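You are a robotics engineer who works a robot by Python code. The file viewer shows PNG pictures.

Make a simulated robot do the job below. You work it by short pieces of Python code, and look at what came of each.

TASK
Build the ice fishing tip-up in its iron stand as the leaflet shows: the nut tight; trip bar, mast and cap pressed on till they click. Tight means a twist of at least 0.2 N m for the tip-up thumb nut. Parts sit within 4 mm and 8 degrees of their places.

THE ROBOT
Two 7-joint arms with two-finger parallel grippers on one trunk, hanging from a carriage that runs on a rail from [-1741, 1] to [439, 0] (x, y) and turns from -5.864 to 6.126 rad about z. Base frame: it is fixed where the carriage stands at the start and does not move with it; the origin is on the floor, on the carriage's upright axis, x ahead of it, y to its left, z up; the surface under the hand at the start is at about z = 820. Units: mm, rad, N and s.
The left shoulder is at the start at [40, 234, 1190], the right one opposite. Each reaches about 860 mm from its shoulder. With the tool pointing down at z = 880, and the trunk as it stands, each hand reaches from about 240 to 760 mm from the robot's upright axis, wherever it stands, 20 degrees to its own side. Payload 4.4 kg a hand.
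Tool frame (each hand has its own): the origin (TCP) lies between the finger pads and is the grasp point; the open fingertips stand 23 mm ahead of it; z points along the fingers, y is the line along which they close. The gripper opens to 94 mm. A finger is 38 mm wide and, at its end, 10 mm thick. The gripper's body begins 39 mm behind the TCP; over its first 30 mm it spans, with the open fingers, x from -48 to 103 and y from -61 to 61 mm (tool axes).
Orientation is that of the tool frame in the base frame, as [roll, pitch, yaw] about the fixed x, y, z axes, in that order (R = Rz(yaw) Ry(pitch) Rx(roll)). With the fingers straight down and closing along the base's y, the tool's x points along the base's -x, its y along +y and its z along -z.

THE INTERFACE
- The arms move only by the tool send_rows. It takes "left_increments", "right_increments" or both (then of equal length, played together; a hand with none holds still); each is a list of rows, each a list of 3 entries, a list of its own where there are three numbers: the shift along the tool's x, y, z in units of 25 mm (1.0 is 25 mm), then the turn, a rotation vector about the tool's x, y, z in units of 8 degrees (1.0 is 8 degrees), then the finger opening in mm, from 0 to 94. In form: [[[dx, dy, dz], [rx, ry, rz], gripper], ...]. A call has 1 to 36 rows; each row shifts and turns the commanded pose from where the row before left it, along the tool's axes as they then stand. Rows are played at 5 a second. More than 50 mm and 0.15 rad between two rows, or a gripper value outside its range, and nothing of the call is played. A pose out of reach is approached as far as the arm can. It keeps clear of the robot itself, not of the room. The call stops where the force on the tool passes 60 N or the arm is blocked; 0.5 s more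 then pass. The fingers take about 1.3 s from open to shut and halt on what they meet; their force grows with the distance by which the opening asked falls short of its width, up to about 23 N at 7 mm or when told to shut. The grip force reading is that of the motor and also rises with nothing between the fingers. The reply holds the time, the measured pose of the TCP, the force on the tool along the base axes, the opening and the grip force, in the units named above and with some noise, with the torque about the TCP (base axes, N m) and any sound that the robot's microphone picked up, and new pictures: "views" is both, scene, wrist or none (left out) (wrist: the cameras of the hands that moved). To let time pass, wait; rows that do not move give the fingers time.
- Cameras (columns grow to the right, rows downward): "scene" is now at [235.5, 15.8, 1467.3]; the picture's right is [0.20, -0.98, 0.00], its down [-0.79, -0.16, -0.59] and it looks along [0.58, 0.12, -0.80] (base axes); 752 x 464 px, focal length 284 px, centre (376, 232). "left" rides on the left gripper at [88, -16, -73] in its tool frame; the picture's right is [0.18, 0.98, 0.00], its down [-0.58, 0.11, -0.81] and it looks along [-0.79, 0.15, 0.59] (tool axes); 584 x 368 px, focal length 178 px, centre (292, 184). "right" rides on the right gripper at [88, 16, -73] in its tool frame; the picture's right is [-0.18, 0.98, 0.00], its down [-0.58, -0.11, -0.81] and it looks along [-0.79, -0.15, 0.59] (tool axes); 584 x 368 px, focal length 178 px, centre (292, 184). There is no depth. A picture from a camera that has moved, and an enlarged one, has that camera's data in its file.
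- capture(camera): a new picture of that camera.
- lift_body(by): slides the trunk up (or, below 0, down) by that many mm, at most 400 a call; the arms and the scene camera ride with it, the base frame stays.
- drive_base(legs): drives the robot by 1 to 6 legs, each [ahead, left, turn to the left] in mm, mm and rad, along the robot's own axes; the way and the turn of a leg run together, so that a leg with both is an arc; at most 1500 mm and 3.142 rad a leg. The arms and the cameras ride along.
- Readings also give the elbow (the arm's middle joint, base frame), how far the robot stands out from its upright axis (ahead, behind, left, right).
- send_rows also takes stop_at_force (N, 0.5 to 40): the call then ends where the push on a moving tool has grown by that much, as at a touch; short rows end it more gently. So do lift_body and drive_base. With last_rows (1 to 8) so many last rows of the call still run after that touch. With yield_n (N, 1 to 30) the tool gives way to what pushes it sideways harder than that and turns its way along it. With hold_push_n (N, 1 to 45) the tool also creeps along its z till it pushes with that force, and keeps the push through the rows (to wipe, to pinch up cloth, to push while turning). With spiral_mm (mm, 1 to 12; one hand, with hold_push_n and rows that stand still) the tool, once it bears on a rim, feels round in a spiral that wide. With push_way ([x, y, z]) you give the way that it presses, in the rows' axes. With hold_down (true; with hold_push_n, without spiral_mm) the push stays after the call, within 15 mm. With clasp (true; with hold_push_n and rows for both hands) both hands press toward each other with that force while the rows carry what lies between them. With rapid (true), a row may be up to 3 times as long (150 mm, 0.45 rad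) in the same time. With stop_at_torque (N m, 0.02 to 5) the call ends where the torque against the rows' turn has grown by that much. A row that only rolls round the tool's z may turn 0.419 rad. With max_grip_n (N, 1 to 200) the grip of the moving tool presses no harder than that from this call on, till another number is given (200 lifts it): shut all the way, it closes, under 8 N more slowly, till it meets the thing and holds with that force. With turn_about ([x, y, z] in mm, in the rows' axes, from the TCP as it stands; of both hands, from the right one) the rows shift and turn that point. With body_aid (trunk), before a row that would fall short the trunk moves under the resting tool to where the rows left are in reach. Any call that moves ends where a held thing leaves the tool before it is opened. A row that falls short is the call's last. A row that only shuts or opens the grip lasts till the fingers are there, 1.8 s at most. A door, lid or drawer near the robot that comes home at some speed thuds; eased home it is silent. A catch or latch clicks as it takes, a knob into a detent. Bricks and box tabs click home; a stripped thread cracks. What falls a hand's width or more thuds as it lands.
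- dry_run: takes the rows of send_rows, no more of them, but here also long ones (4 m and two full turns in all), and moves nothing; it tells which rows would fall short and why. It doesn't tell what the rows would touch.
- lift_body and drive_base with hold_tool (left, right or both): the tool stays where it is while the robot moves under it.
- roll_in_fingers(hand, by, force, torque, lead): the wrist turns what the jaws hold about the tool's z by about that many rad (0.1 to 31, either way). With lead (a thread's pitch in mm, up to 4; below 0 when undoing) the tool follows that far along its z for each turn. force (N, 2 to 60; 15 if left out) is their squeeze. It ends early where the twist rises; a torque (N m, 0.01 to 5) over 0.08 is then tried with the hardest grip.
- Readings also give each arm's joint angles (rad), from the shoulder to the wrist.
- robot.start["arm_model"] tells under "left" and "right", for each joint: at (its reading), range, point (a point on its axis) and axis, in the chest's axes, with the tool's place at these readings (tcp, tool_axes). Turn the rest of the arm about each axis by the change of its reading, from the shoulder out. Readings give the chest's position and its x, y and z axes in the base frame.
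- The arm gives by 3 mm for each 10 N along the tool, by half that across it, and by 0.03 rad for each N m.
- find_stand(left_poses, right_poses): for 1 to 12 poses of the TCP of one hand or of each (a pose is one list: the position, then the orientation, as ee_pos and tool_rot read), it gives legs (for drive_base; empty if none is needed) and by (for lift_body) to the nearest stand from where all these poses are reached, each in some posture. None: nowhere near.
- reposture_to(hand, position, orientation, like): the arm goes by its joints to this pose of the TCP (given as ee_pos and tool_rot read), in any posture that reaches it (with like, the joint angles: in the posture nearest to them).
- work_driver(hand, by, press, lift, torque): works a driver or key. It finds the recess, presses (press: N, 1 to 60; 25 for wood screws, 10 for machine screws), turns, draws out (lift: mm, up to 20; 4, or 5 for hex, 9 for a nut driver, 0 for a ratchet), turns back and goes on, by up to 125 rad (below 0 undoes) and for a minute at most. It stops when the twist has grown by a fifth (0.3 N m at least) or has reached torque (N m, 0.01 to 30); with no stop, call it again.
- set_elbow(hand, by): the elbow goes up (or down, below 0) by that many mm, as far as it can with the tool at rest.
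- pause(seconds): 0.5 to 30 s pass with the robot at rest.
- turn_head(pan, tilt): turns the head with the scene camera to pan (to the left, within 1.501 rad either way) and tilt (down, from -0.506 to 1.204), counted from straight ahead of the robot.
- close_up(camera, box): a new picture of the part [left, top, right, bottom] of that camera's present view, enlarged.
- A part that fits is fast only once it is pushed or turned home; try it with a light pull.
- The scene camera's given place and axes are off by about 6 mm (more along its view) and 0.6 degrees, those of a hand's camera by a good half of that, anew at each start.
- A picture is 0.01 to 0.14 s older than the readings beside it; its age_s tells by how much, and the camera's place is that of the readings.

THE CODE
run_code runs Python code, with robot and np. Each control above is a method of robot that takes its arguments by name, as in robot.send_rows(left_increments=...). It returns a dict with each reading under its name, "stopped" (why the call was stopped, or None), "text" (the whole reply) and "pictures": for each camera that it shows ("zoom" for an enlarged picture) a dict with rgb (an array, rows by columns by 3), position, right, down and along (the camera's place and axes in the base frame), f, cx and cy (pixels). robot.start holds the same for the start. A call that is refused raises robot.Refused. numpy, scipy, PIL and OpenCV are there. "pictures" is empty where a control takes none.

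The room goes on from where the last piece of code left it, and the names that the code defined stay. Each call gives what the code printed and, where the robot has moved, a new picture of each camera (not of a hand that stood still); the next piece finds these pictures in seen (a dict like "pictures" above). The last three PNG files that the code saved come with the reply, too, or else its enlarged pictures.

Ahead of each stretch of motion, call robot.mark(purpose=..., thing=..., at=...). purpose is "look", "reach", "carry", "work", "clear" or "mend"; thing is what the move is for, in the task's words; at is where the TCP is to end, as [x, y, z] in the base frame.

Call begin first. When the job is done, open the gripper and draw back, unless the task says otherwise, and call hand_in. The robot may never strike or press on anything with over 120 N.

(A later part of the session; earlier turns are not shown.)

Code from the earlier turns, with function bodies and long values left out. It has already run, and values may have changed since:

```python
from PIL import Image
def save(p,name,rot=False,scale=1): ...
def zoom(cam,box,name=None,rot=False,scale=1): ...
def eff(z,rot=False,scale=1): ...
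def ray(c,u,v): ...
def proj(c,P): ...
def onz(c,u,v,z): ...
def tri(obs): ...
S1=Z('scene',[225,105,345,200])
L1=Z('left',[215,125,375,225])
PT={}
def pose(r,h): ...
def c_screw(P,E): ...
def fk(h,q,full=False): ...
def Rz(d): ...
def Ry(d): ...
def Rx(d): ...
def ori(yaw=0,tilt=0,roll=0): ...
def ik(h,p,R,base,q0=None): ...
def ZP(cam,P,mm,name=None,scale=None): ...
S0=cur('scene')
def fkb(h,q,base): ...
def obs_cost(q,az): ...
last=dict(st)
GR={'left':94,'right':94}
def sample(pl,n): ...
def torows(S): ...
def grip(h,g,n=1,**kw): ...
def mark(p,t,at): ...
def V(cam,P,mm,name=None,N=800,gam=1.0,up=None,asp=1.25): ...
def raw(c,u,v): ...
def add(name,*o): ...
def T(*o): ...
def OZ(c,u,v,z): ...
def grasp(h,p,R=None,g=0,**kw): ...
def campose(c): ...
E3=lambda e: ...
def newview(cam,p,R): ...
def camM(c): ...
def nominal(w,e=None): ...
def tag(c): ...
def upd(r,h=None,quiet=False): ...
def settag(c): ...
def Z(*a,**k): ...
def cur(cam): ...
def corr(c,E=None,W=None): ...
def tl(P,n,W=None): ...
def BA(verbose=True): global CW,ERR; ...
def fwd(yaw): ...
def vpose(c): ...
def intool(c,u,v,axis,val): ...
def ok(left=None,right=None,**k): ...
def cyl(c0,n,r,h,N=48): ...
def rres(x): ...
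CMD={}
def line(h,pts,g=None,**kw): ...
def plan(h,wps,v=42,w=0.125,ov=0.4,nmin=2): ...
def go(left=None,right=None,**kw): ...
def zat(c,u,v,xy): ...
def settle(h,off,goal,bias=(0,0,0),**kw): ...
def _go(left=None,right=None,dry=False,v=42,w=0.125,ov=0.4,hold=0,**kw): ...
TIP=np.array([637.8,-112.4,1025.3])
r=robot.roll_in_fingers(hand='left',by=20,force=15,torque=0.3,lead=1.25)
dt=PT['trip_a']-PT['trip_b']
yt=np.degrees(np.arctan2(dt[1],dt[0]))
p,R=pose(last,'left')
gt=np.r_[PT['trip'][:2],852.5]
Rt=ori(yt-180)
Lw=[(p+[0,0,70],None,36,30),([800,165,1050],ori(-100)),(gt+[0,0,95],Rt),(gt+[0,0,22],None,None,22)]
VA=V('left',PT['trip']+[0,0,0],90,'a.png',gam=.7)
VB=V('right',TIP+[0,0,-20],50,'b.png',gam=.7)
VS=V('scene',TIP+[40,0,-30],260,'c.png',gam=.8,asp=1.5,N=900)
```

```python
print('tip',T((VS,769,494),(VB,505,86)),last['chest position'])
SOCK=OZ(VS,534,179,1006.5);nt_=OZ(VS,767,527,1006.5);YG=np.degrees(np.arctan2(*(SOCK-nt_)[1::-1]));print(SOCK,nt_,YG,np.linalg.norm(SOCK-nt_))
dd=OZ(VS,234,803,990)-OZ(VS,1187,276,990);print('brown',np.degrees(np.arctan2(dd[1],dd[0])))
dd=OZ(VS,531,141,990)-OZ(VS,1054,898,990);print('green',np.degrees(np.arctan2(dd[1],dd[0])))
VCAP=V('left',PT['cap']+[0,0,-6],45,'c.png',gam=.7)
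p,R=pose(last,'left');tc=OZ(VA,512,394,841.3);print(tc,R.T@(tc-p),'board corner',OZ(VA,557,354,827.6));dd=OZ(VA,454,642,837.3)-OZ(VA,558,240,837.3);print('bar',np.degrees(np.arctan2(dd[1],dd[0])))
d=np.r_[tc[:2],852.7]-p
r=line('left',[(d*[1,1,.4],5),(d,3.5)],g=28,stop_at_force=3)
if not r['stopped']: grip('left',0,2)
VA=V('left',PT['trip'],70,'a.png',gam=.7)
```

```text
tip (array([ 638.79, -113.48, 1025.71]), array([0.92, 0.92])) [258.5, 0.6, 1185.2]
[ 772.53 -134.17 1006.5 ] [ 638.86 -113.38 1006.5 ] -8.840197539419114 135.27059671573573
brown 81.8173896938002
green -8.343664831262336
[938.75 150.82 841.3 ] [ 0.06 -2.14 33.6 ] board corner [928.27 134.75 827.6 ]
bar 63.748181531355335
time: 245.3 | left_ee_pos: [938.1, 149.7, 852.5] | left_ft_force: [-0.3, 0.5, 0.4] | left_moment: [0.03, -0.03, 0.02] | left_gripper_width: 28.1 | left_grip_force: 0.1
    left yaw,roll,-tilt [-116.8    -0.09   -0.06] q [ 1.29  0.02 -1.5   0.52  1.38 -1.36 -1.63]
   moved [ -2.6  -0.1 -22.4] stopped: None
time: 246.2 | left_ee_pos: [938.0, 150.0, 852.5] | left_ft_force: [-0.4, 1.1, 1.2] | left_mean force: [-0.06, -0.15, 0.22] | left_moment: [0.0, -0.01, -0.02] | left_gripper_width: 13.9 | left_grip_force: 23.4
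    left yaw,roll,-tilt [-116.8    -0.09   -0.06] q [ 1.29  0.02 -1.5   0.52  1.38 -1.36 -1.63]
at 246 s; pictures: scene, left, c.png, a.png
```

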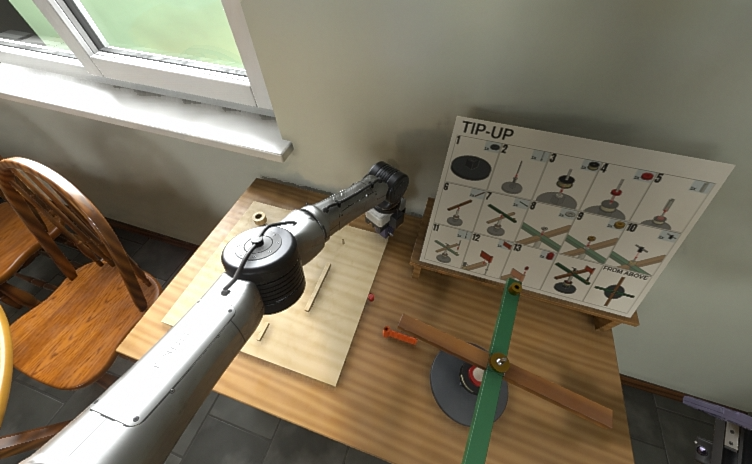

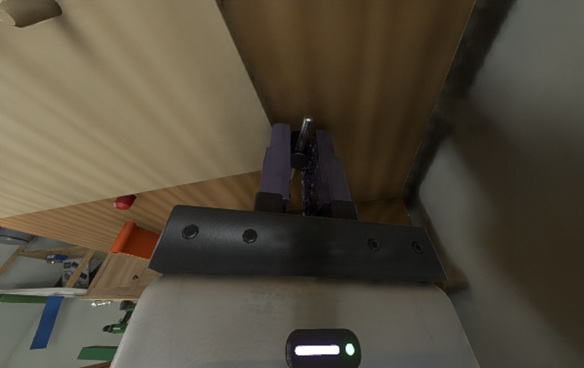

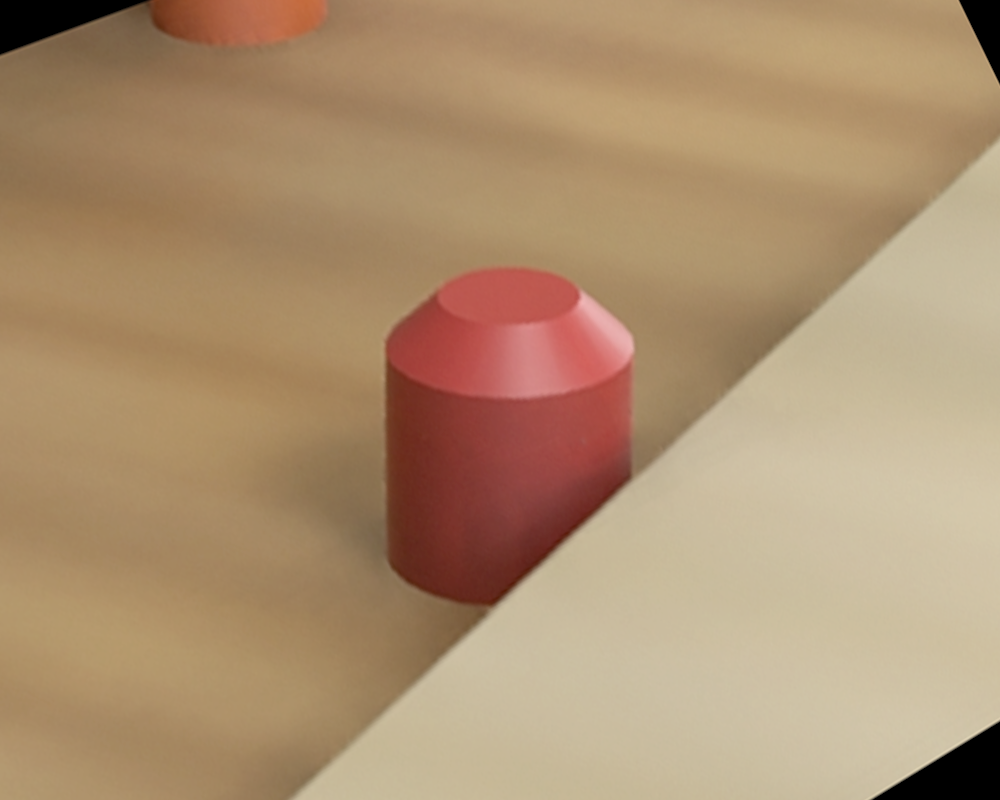

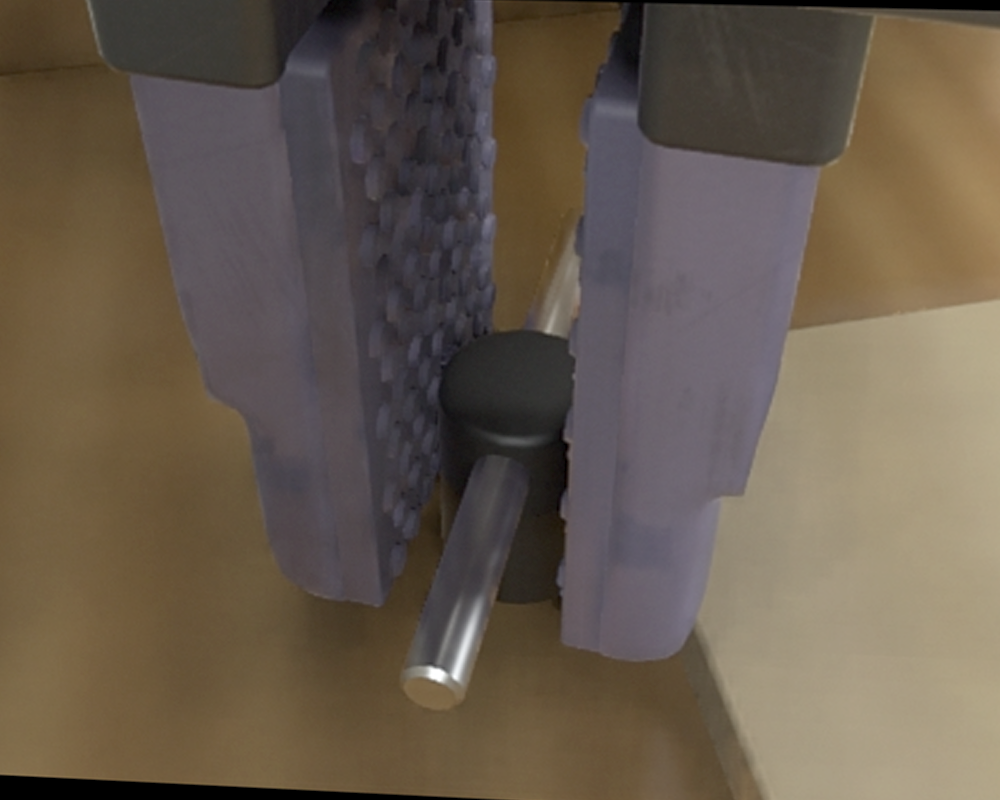

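```python
p,R=pose(last,'left');off=intool(VA,520,383,2,11.2);b1=intool(VA,433,689,2,15.2);print(off,b1,np.degrees(np.arctan2((b1-off)[1],(b1-off)[0])));off[2]=33
TIP=np.array([638.0,-112.6,1025.3]);Rt=ori(-188.3);tgt=TIP+[0,0,8]-Rt@off
Lw=[(p+[0,0,60],None,0,25),([780,140,tgt[2]+20],ori(-140)),(tgt+[0,0,22],Rt),(tgt,None,None,18)]
for a in sample(plan('left',Lw,ov=.4),14): print(a[0]+a[1]@off,a[0]+a[1]@[118,-16,-78])
if ok(Lw,ov=.4):
    mark('carry','trip bar',tgt);go(Lw,ov=.4,v=40)
    VA=V('left',TIP+[0,0,8],70,'a.png',gam=.6);VB=V('right',TIP+[0,0,10],60,'b.png',gam=.7);VS=V('scene',TIP+[0,0,10],70,'c.png',gam=.7)
```

```text
[-0.28  0.26 11.2 ] [29.65 -0.31 15.2 ] -1.0969658654017311
[938.05 149.63 819.5 ] [977.07 262.55 930.41]
[938.05 149.63 833.91] [977.07 262.55 944.81]
[937.88 149.62 861.76] [976.95 262.52 972.67]
[924.47 148.7  894.01] [ 967.36  260.21 1004.92]
[895.26 146.71 926.26] [ 946.29  254.72 1037.18]
[858.2  144.18 966.76] [ 919.14  246.91 1077.71]
[ 820.04  139.56 1007.19] [ 891.01  235.6  1118.16]
[ 778.63  115.44 1039.  ] [ 862.93  200.   1149.99]
[ 743.2    74.65 1053.49] [ 840.32  144.09 1164.49]
[ 715.11   24.93 1054.  ] [ 822.39   77.32 1165.  ]
[ 686.08  -26.64 1054.41] [ 800.76    6.57 1165.41]
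[ 660.48  -72.13 1054.77] [ 778.87  -56.68 1165.77]
[ 642.77 -103.61 1055.02] [ 762.12 -100.67 1166.02]
[ 637.25 -113.42 1044.97] [ 756.63 -114.4  1155.97]
[ 637.25 -113.42 1033.1 ] [ 756.63 -114.4  1144.1 ]
21 rows
time: 250.8 | left_ee_pos: [639.6, -113.0, 1065.5] | left_ft_force: [-0.4, 0.3, -0.6] | left_moment: [-0.01, -0.01, 0.02] | left_gripper_width: 13.9 | left_grip_force: 23.0
    left yaw,roll,-tilt [171.98  -0.15   0.11] q [ 1.54 -0.09 -1.44  1.72  1.56 -1.71 -1.58]
   err [ 1.29 -0.62 -0.8 ]
at 251 s; pictures: scene, left, a.png, b.png, c.png
```

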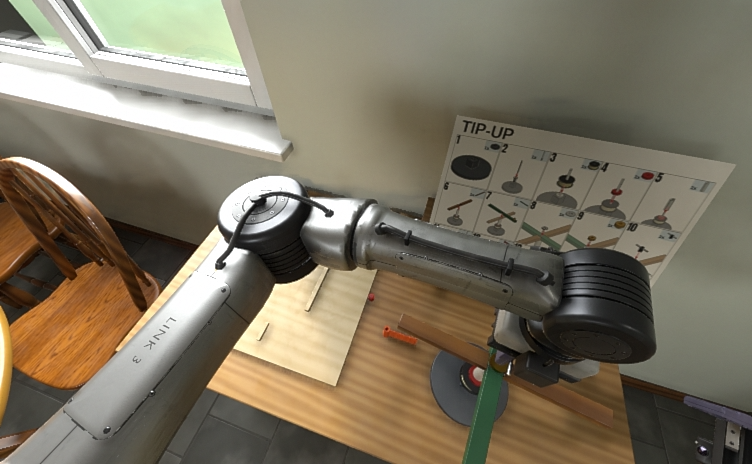

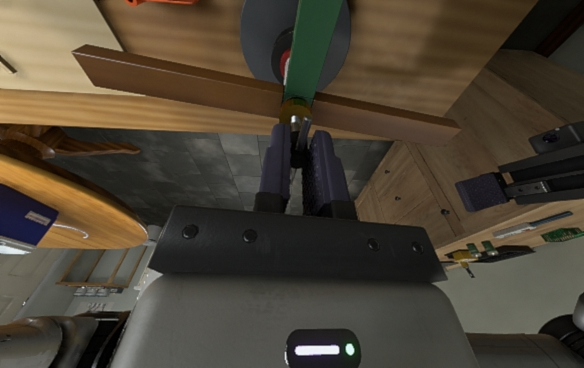

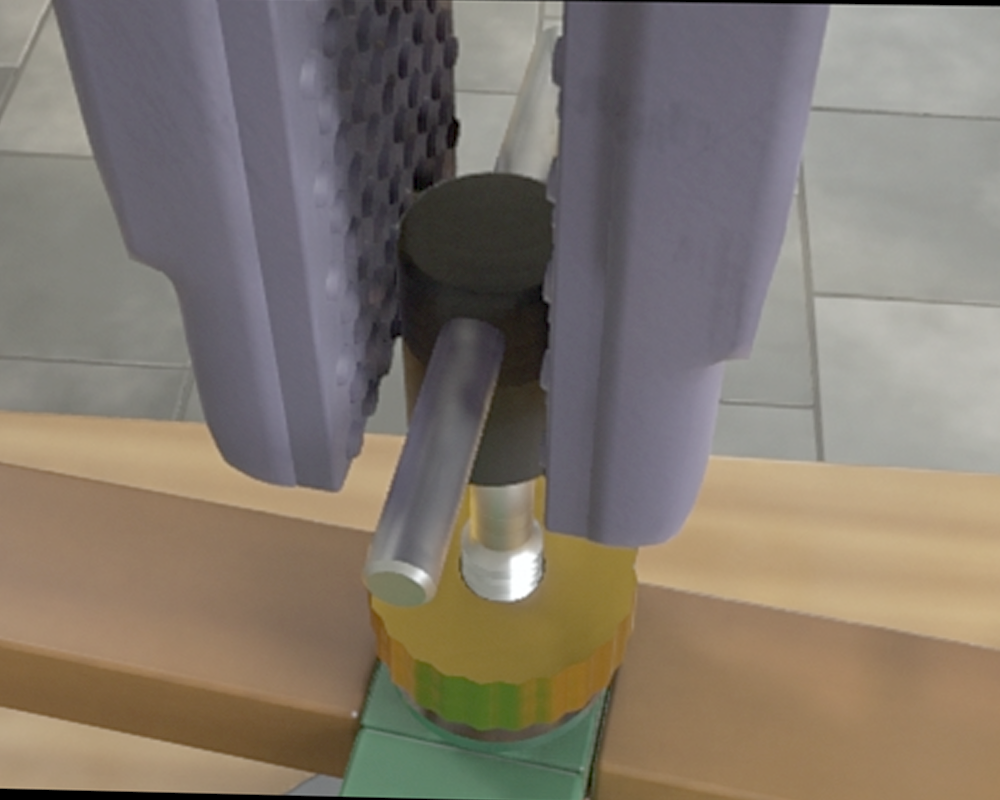

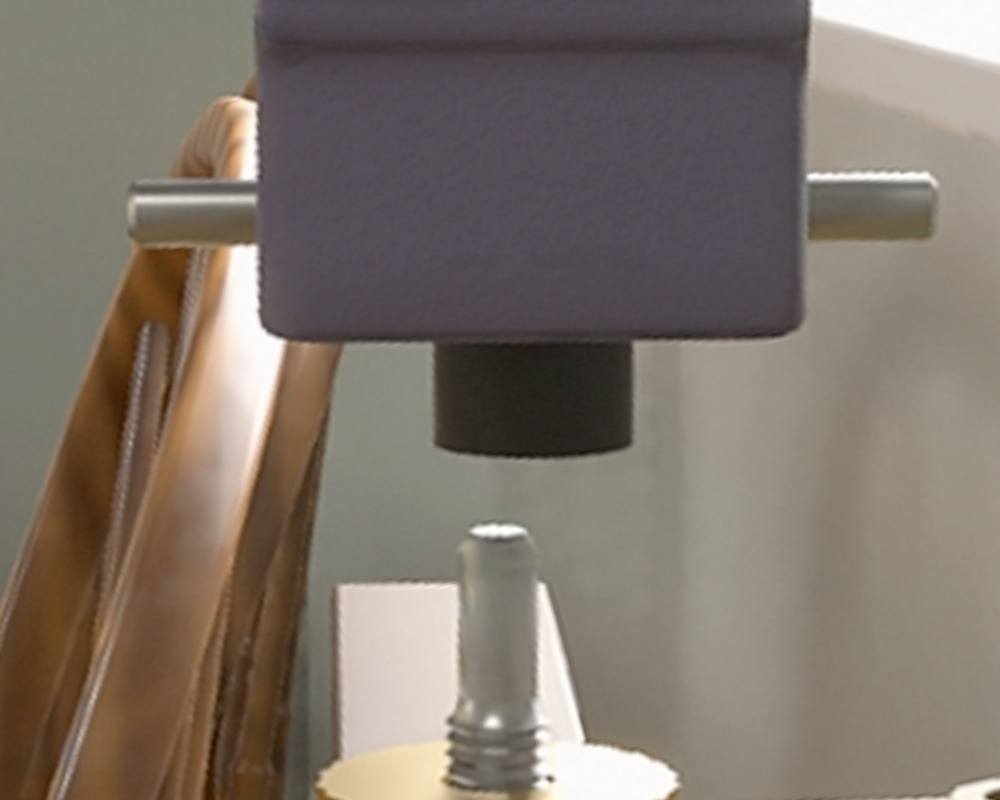

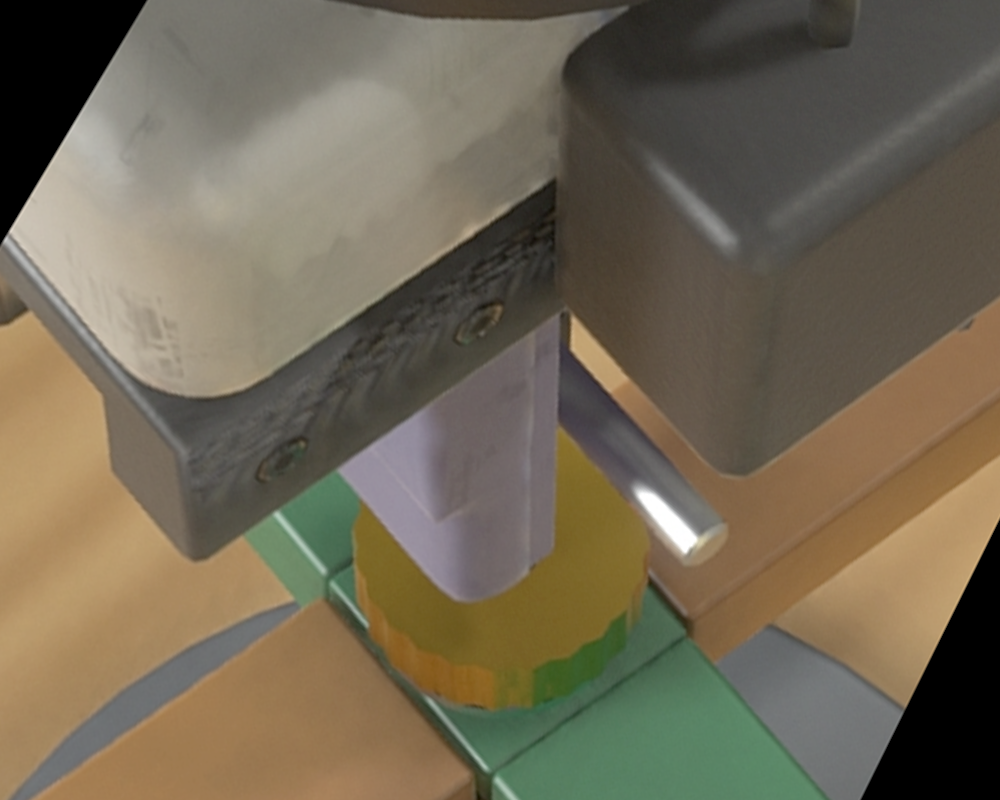

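```python
def lat(*a):
    """(view, u_goal - u_part) pairs -> horizontal shift"""
    A=np.array([c['right'][:2] for c,du in a]);b=np.array([du*c['D']/c['f'] for c,du in a]);return np.r_[np.linalg.lstsq(A,b,rcond=None)[0],0]
d=lat((VA,502-491),(VB,498-534));print(d)
line('left',[(d+[0,0,-4],2.5)])
VA=V('left',TIP+[0,0,3],50,'a.png',gam=.6);VB=V('right',TIP+[0,0,10],60,'b.png',gam=.7)
```

```text
[-2.6   0.76  0.  ]
time: 251.5 | left_ee_pos: [637.8, -112.4, 1061.8] | left_ft_force: [-0.2, -0.4, 0.1] | left_moment: [0.01, -0.01, -0.03] | left_gripper_width: 13.9 | left_grip_force: 22.9
    left yaw,roll,-tilt [171.98  -0.26   0.11] q [ 1.54 -0.09 -1.44  1.73  1.56 -1.71 -1.57]
   moved [-1.8  0.6 -3.7] stopped: None
at 252 s; pictures: scene, left, a.png, b.png
```

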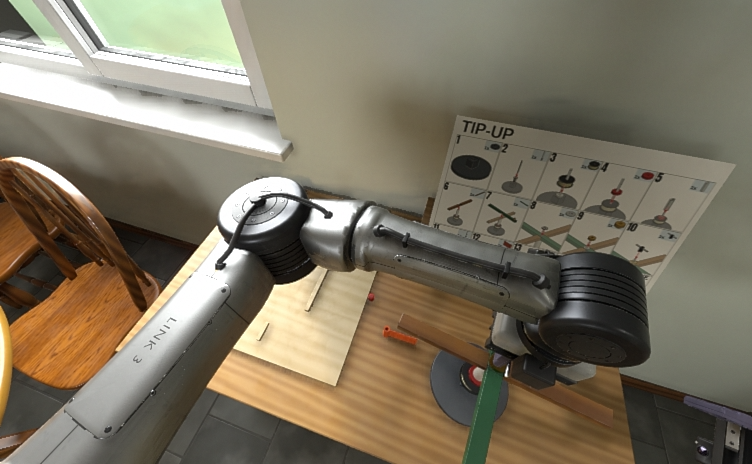

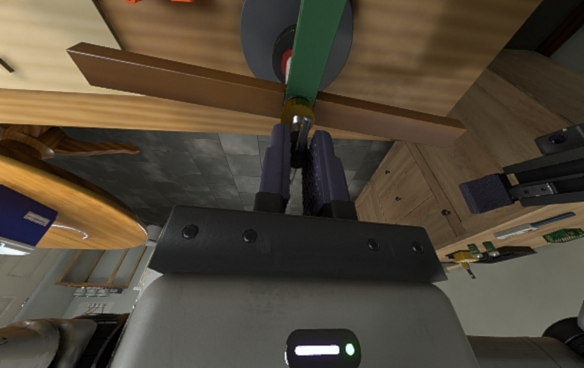

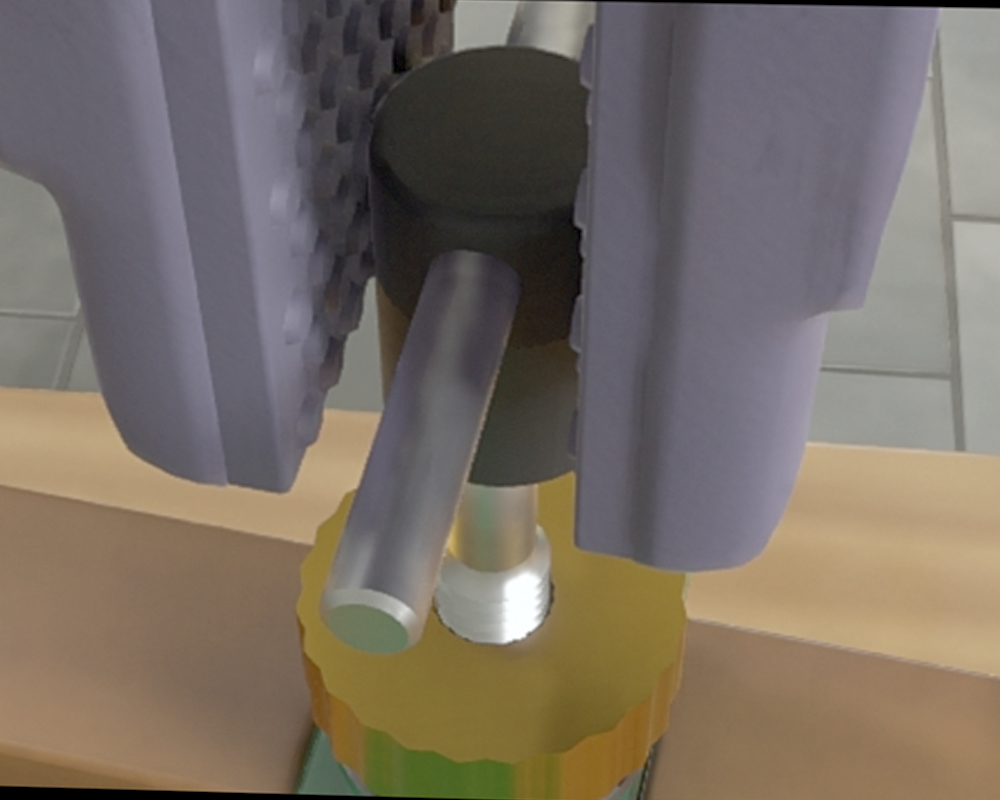

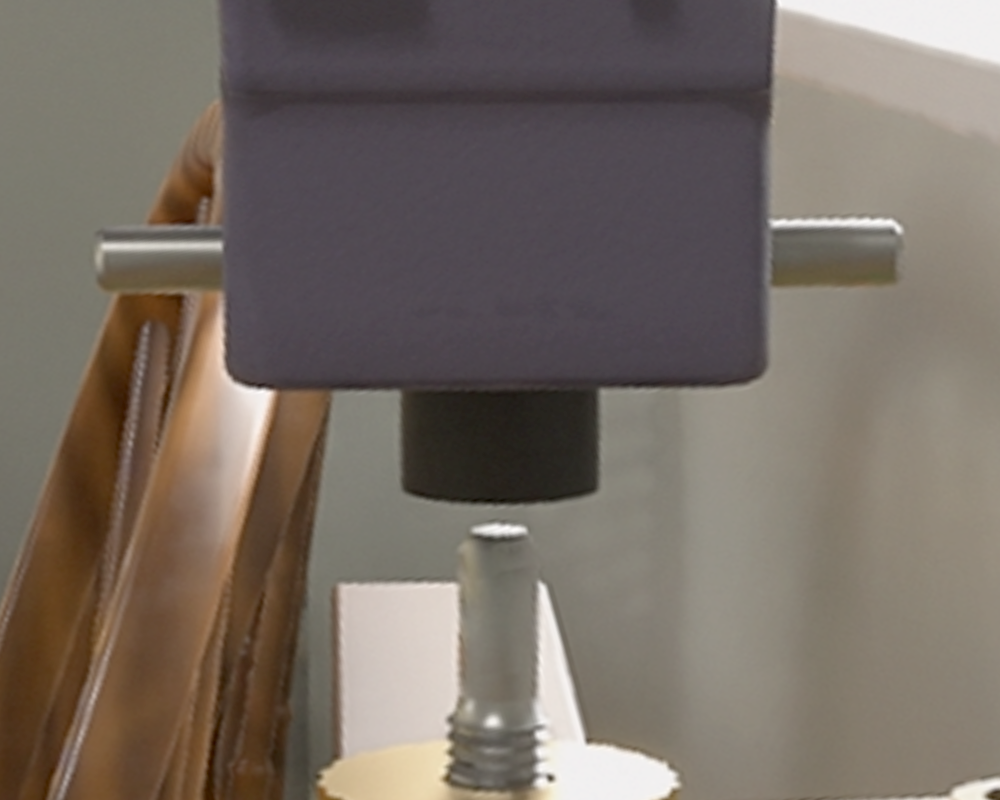

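```python
p,R=pose(last,'left');mark('work','trip bar',p+[0,0,-17])
r=line('left',[([-.15,-.1,-10],2.5),([-.15,-.1,-23],1.2)],stop_at_force=18);print([k for k in r if not k.startswith(('left','right'))])
VB=V('right',TIP+[0,0,0],60,'b.png',gam=.7)
```

```text
time: 255.0 | left_ee_pos: [637.6, -112.9, 1045.2] | left_ft_force: [-0.6, -0.2, 14.3] | left_moment: [-0.01, -0.01, -0.03] | left_gripper_width: 14.3 | left_grip_force: 23.1 | heard: snap
    left yaw,roll,-tilt [171.98  -0.03   0.23] q [ 1.51 -0.08 -1.47  1.73  1.53 -1.68 -1.57]
   moved [ -0.2  -0.5 -16.6] stopped: None
['stopped', 'text', 'time', 'trunk travel left (down, up)', 'robot x, y, heading', 'stands out', 'chest position', 'chest axes', 'head pan, tilt', 'heard', 'pictures']
at 255 s; pictures: scene, left, b.png
```

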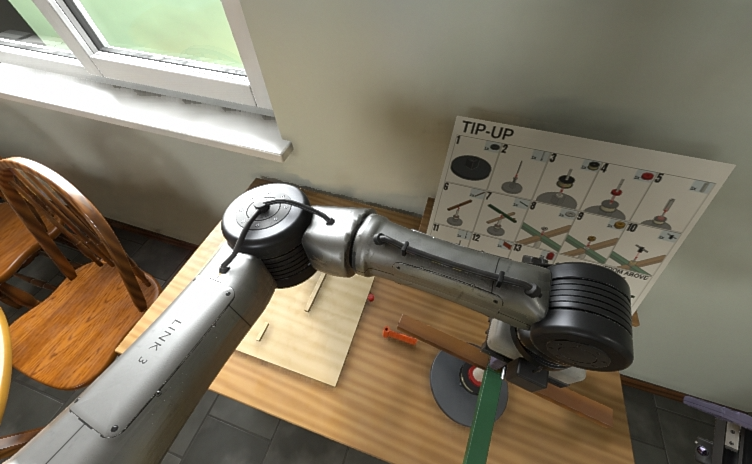

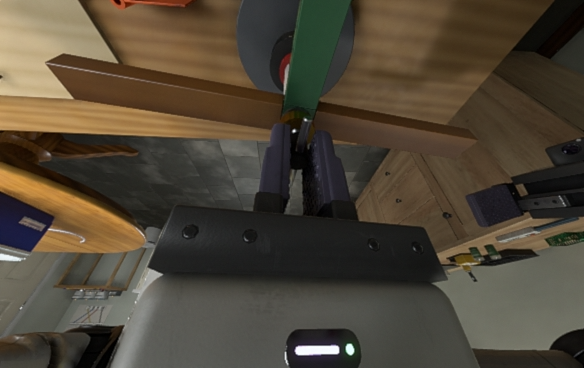

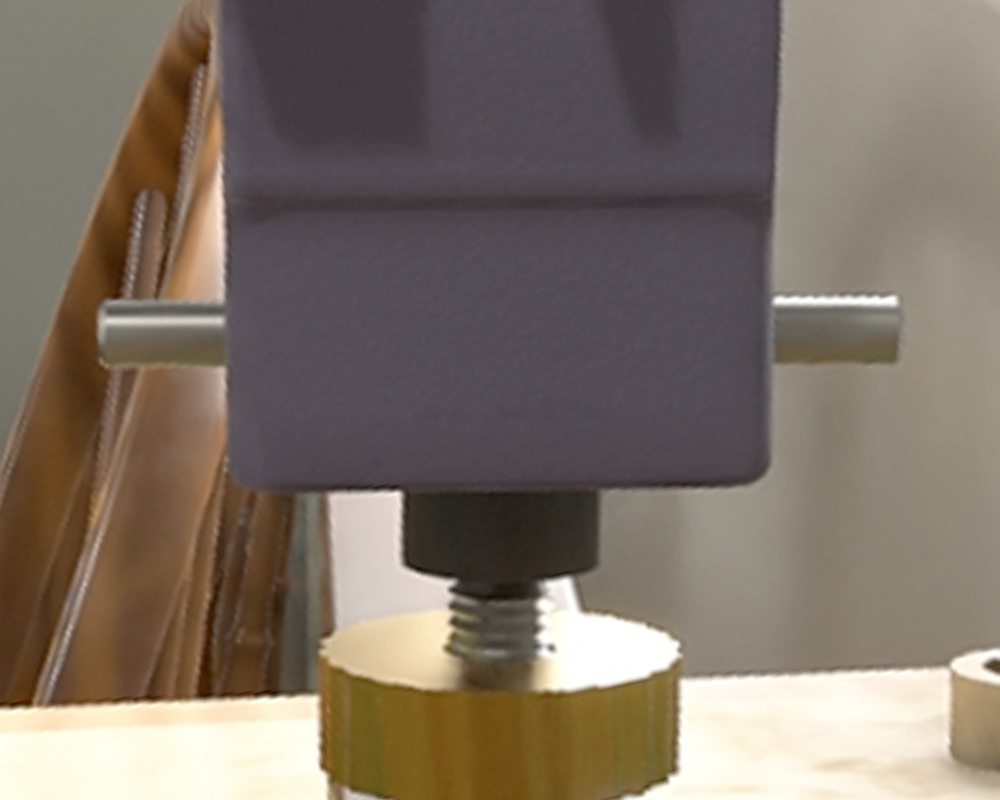

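```python
def rows_z(h,steps,still=3,**kw):
    r=robot.send_rows(**{h+'_increments':[[[0,0,-s/25],[0,0,0],GR[h]] for s in steps]+[[[0,0,0],[0,0,0],GR[h]]]*still},**kw)
    if h in CMD: CMD[h]=CMD[h]+[0,0,sum(steps)]
    return upd(r,h)
mark('work','trip bar',pose(last,'left')[0]+[0,0,1])
r=rows_z('left',[2.5,2,1])
VB=V('right',TIP+[0,0,0],60,'b.png',gam=.7)
```

```text
time: 256.3 | left_ee_pos: [636.4, -111.9, 1043.2] | left_ft_force: [0.3, 0.0, 2.7] | left_mean force: [0.16, -0.04, 2.53] | left_moment: [-0.01, -0.03, -0.01] | left_gripper_width: 14.3 | left_grip_force: 22.9
    left yaw,roll,-tilt [171.98  -0.15   0.23] q [ 1.51 -0.08 -1.47  1.73  1.53 -1.69 -1.57]
at 256 s; pictures: scene, b.png
```

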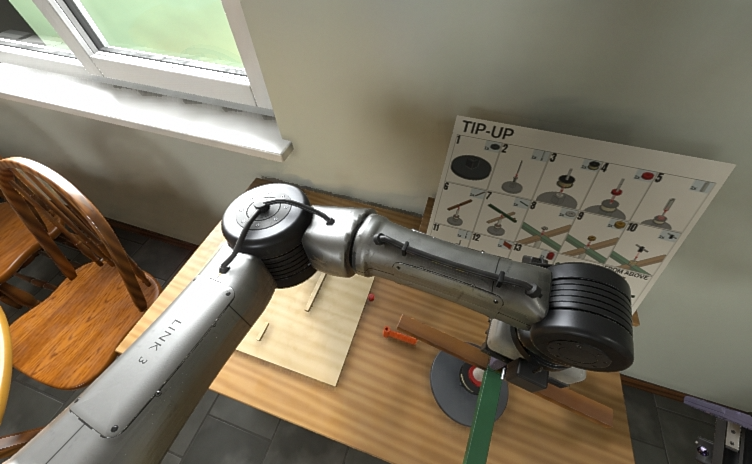

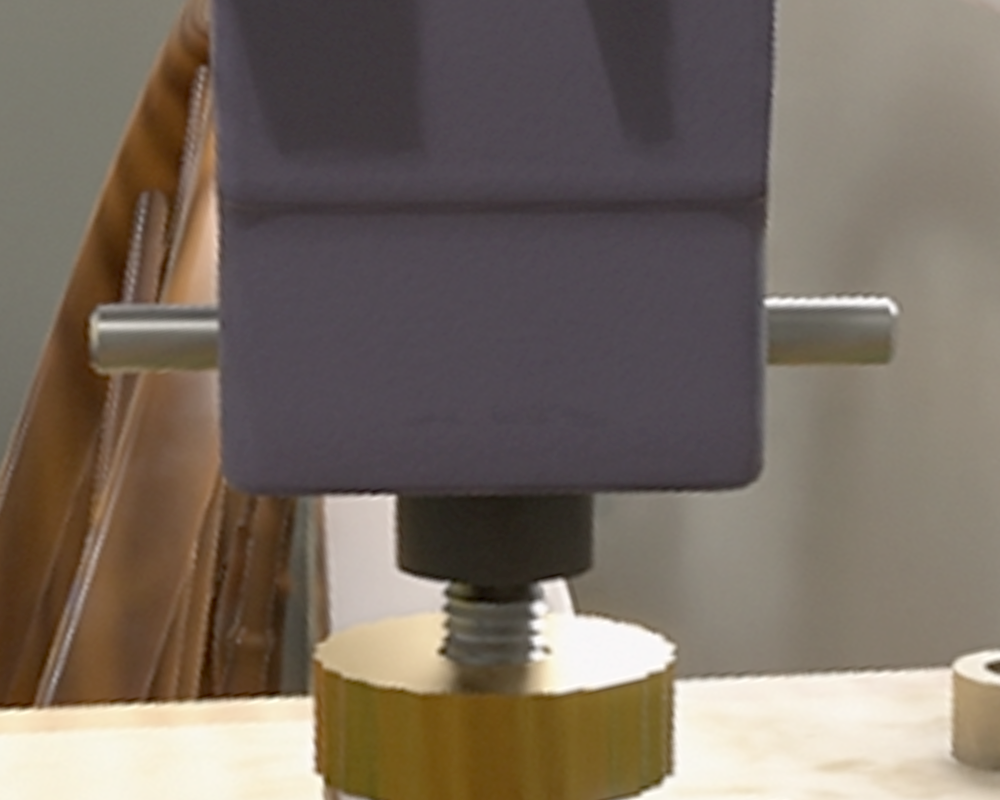

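```python
r=rows_z('left',[1.5,1])
VB=V('right',TIP+[0,0,0],60,'b.png',gam=.7)
```

```text
time: 257.4 | left_ee_pos: [637.0, -112.2, 1044.6] | left_ft_force: [0.2, 0.1, -4.2] | left_mean force: [0.41, -0.17, -4.54] | left_moment: [-0.05, -0.02, 0.02] | left_gripper_width: 14.3 | left_grip_force: 23.3
    left yaw,roll,-tilt [171.98  -0.15   0.11] q [ 1.51 -0.08 -1.47  1.73  1.53 -1.69 -1.57]
at 257 s; pictures: scene, b.png
```

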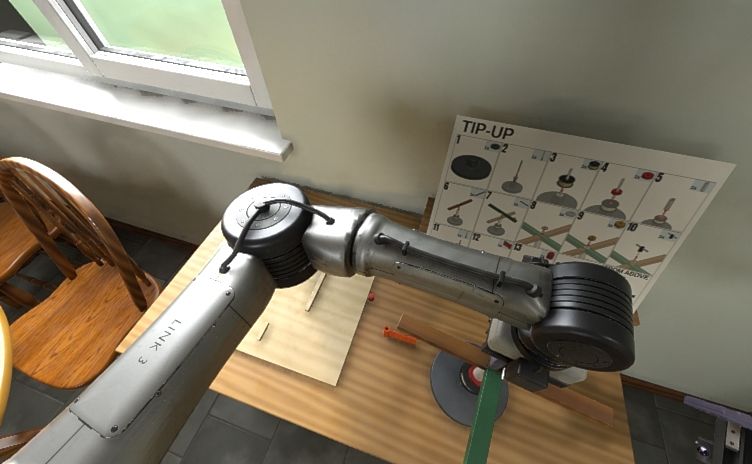

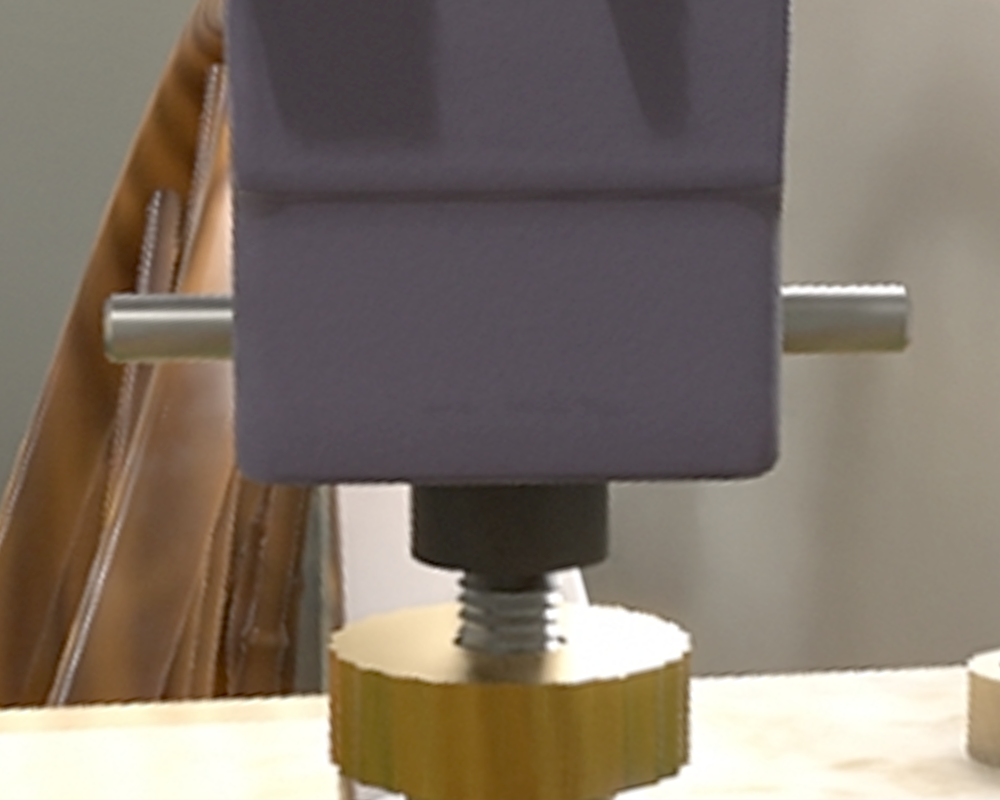

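```python
q=np.array(last['left_joint angles']);print(PT['flag'],PT['flag_tt'],PT['cap'],PT['mast_t'],PT['mast_c'],PT['mast_b'])
tests=[('mast',[870,325,936],ori(-130)),('masthi',[772,-134,1150],ori(-130)),('press',[772,-134,1100],ori(-130)),('flag',[678,84,868],ori(-91,14)),('flaghi',[787,-136,1195],ori(-188.4,14)),('flaglo',[787,-136,1122],ori(-188.4,14)),('cap',[747,126,846],ori(-90)),('caphi',[772,-134,1170],ori(-140))]
for b in [(259.6,0.1,1190),(300,-0.1,1190)]:
    print(b);qq=q
    for n,p_,R_ in tests:
        qq,e,m,el=ik('left',p_,R_,b,qq);print('  ',n,qq,round(e,1),round(m,2),el.round())
```

```text
[678.04  68.91 860.91] [677.27   3.18 858.4 ] [747.33 126.37 836.02] [870.03 324.78 962.37] [869.6  324.36 912.64] [869.5  324.43 872.95]
(259.6, 0.1, 1190)
   mast [ 1.33  0.61 -1.41  1.24  1.38 -1.53 -1.76] 0.0 0.48 [ 572.  458. 1119.]
   masthi [ 1.81 -0.22 -1.54  1.09  1.79 -1.66 -1.04] 0.0 0.18 [ 634.  160. 1276.]
   press [ 1.73 -0.21 -1.57  1.14  1.72 -1.6  -1.02] 0.0 0.19 [ 640.  165. 1246.]
   flag [ 1.29  0.52 -1.71  1.94  1.29 -1.16 -0.24] 0.0 0.58 [ 583.  429. 1090.]
   flaghi [ 1.93 -0.4  -1.71  0.61  2.16 -1.86 -2.35] 0.1 0.0 [ 605.   95. 1302.]
   flaglo [ 1.83 -0.35 -1.77  0.76  2.13 -1.72 -2.29] 0.0 0.05 [ 621.  113. 1272.]
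   cap [ 1.46  0.41 -1.95  1.67  1.42 -1.17 -0.36] 0.0 0.62 [ 614.  394. 1140.]
   caphi [ 1.87 -0.23 -1.56  1.06  1.85 -1.66 -1.24] 0.0 0.17 [ 628.  157. 1295.]
(300, -0.1, 1190)
   mast [ 1.31  1.03 -1.46  1.64  1.43 -1.46 -1.56] 0.0 0.54 [ 605.  512. 1137.]
   masthi [ 1.8   0.07 -1.51  1.48  1.79 -1.66 -0.74] 0.0 0.35 [ 727.  188. 1276.]
   press [ 1.69  0.08 -1.52  1.52  1.69 -1.64 -0.72] 0.0 0.37 [ 734.  190. 1237.]
   flag [ 1.19  0.79 -1.67  2.21  1.13 -1.2  -0.02] 0.0 0.3 [ 651.  445. 1080.]
   flaghi [ 1.97 -0.01 -1.71  1.19  2.22 -1.69 -2.  ] 0.0 0.31 [ 704.  161. 1332.]
   flaglo [ 1.84  0.02 -1.71  1.28  2.1  -1.61 -1.95] 0.0 0.39 [ 721.  168. 1286.]
   cap [ 1.4   0.72 -1.9   1.98  1.26 -1.22 -0.13] 0.0 0.53 [ 679.  423. 1128.]
   caphi [ 1.85  0.07 -1.53  1.46  1.84 -1.66 -0.94] 0.0 0.35 [ 722.  187. 1294.]
at 257 s; pictures: none, as the robot has not moved
```

```python
c=cur('left');Image.fromarray((255*(c['rgb']/255.)**0.6).astype(np.uint8)).resize((1168,736),Image.LANCZOS).save('a.png')
for u,v in ((584-362,368-178),(584-385,368-150)): print(onz(corr(c),u,v,50))
print(onz(corr(S0),617,440,50))
```

```text
[-598.57 -841.66   50.  ]
[-231.69 -891.68   50.  ]
[ 431.75 -939.64   50.  ]
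at 257 s; pictures: a.png
```

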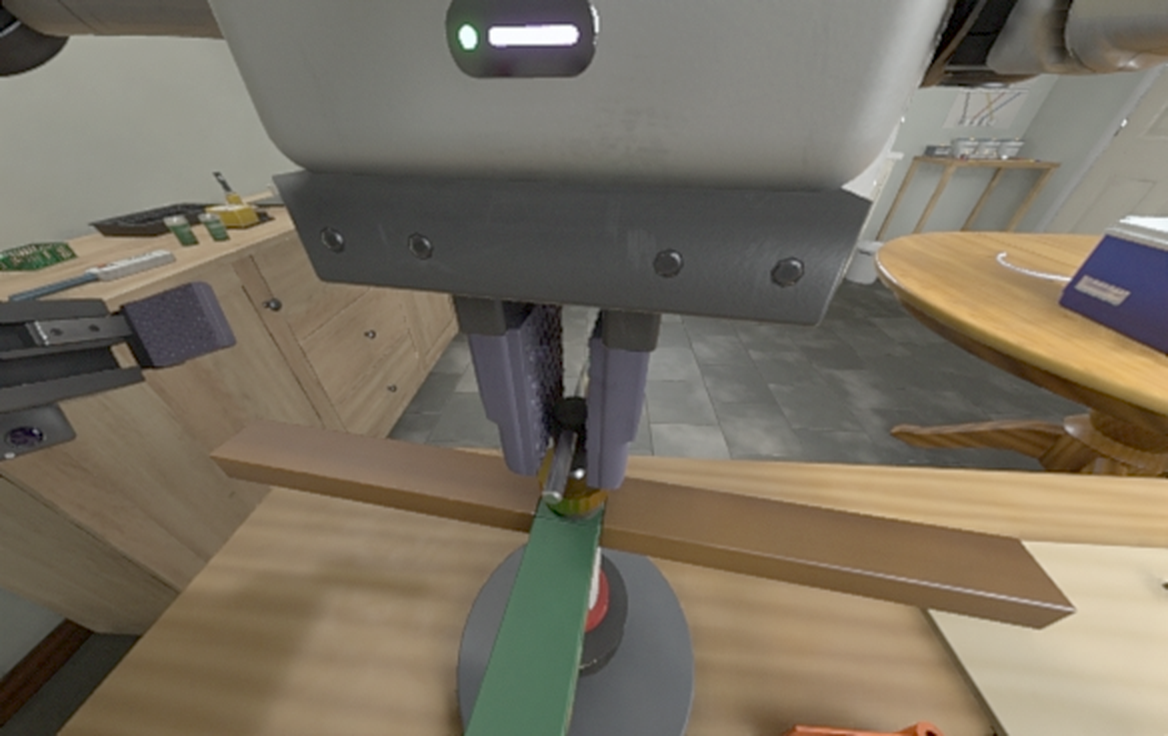

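```python
p,R=pose(last,'left');mark('clear','trip bar',p+[0,0,50])
r=robot.send_rows(left_increments=[[[0,0,1.7/25],[0,0,0],0],[[0,0,0],[0,0,0],32]]);GR['left']=32;upd(r,'left');CMD.clear()
p,R=pose(last,'left')
Lw=[(p+[0,0,55],None,32,25),([754,431,1025],ori(-118.5))]
if ok(Lw,ov=.3):
    mark('reach','mast',[870,325,936]);go(Lw,ov=.3)
    r=upd(robot.drive_base(legs=[[40,0,-0.2]]));print(r['chest position'],r['chest axes'])
    VA=V('left',PT['mast_c']+[0,0,0],150,'a.png',gam=.8);VB=V('right',[705,-123,1010],150,'b.png',gam=.7,asp=1.7);VS=V('scene',[705,-123,1010],200,'c.png',gam=.8,N=1000,asp=1.1)
```

```text
time: 258.3 | left_ee_pos: [637.0, -112.2, 1044.5] | left_ft_force: [0.5, 0.1, -0.5] | left_moment: [0.01, 0.0, 0.01] | left_gripper_width: 32.0 | left_grip_force: 0.0
    left yaw,roll,-tilt [171.98  -0.15   0.23] q [ 1.51 -0.08 -1.47  1.73  1.53 -1.69 -1.57]
24 rows
time: 263.5 | left_ee_pos: [757.3, 431.5, 1024.1] | left_ft_force: [0.3, 0.5, -0.2] | left_moment: [0.04, 0.0, 0.01] | left_gripper_width: 32.0 | left_grip_force: 0.0
    left yaw,roll,-tilt [-118.64    0.03   -0.4 ] q [ 1.49  1.04 -1.47  1.66  1.54 -1.61 -1.55]
   err [ 3.3  0.5 -0.9]
time: 264.9 | left_ee_pos: [870.4, 324.7, 1025.3] | left_ft_force: [0.5, 0.3, 0.0] | left_moment: [-0.02, -0.03, -0.01] | left_gripper_width: 32.0 | left_grip_force: 0.1 | right_ee_pos: [562.2, -412.7, 1028.6] | right_ft_force: [0.2, 0.1, 0.3] | right_moment: [0.01, -0.02, 0.03] | right_gripper_width: 93.8 | right_grip_force: 0.0
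    left yaw,roll,-tilt [-129.81   -0.03   -0.4 ] q [ 1.49  1.04 -1.47  1.66  1.54 -1.61 -1.55]
    right yaw,roll,-tilt [-107.     21.56  108.04] q [ 0.45  1.66 -1.16  1.96  0.31  1.4  -2.77]
[298.9, -1.3, 1186.5] [[0.9953, -0.0964, 0.0002], [0.0964, 0.9953, -0.0003], [-0.0002, 0.0003, 1.0]]
scene camera moved [ 534.5   -7.5 1464.5]
at 265 s; pictures: scene, right, left, a.png, b.png, c.png
```

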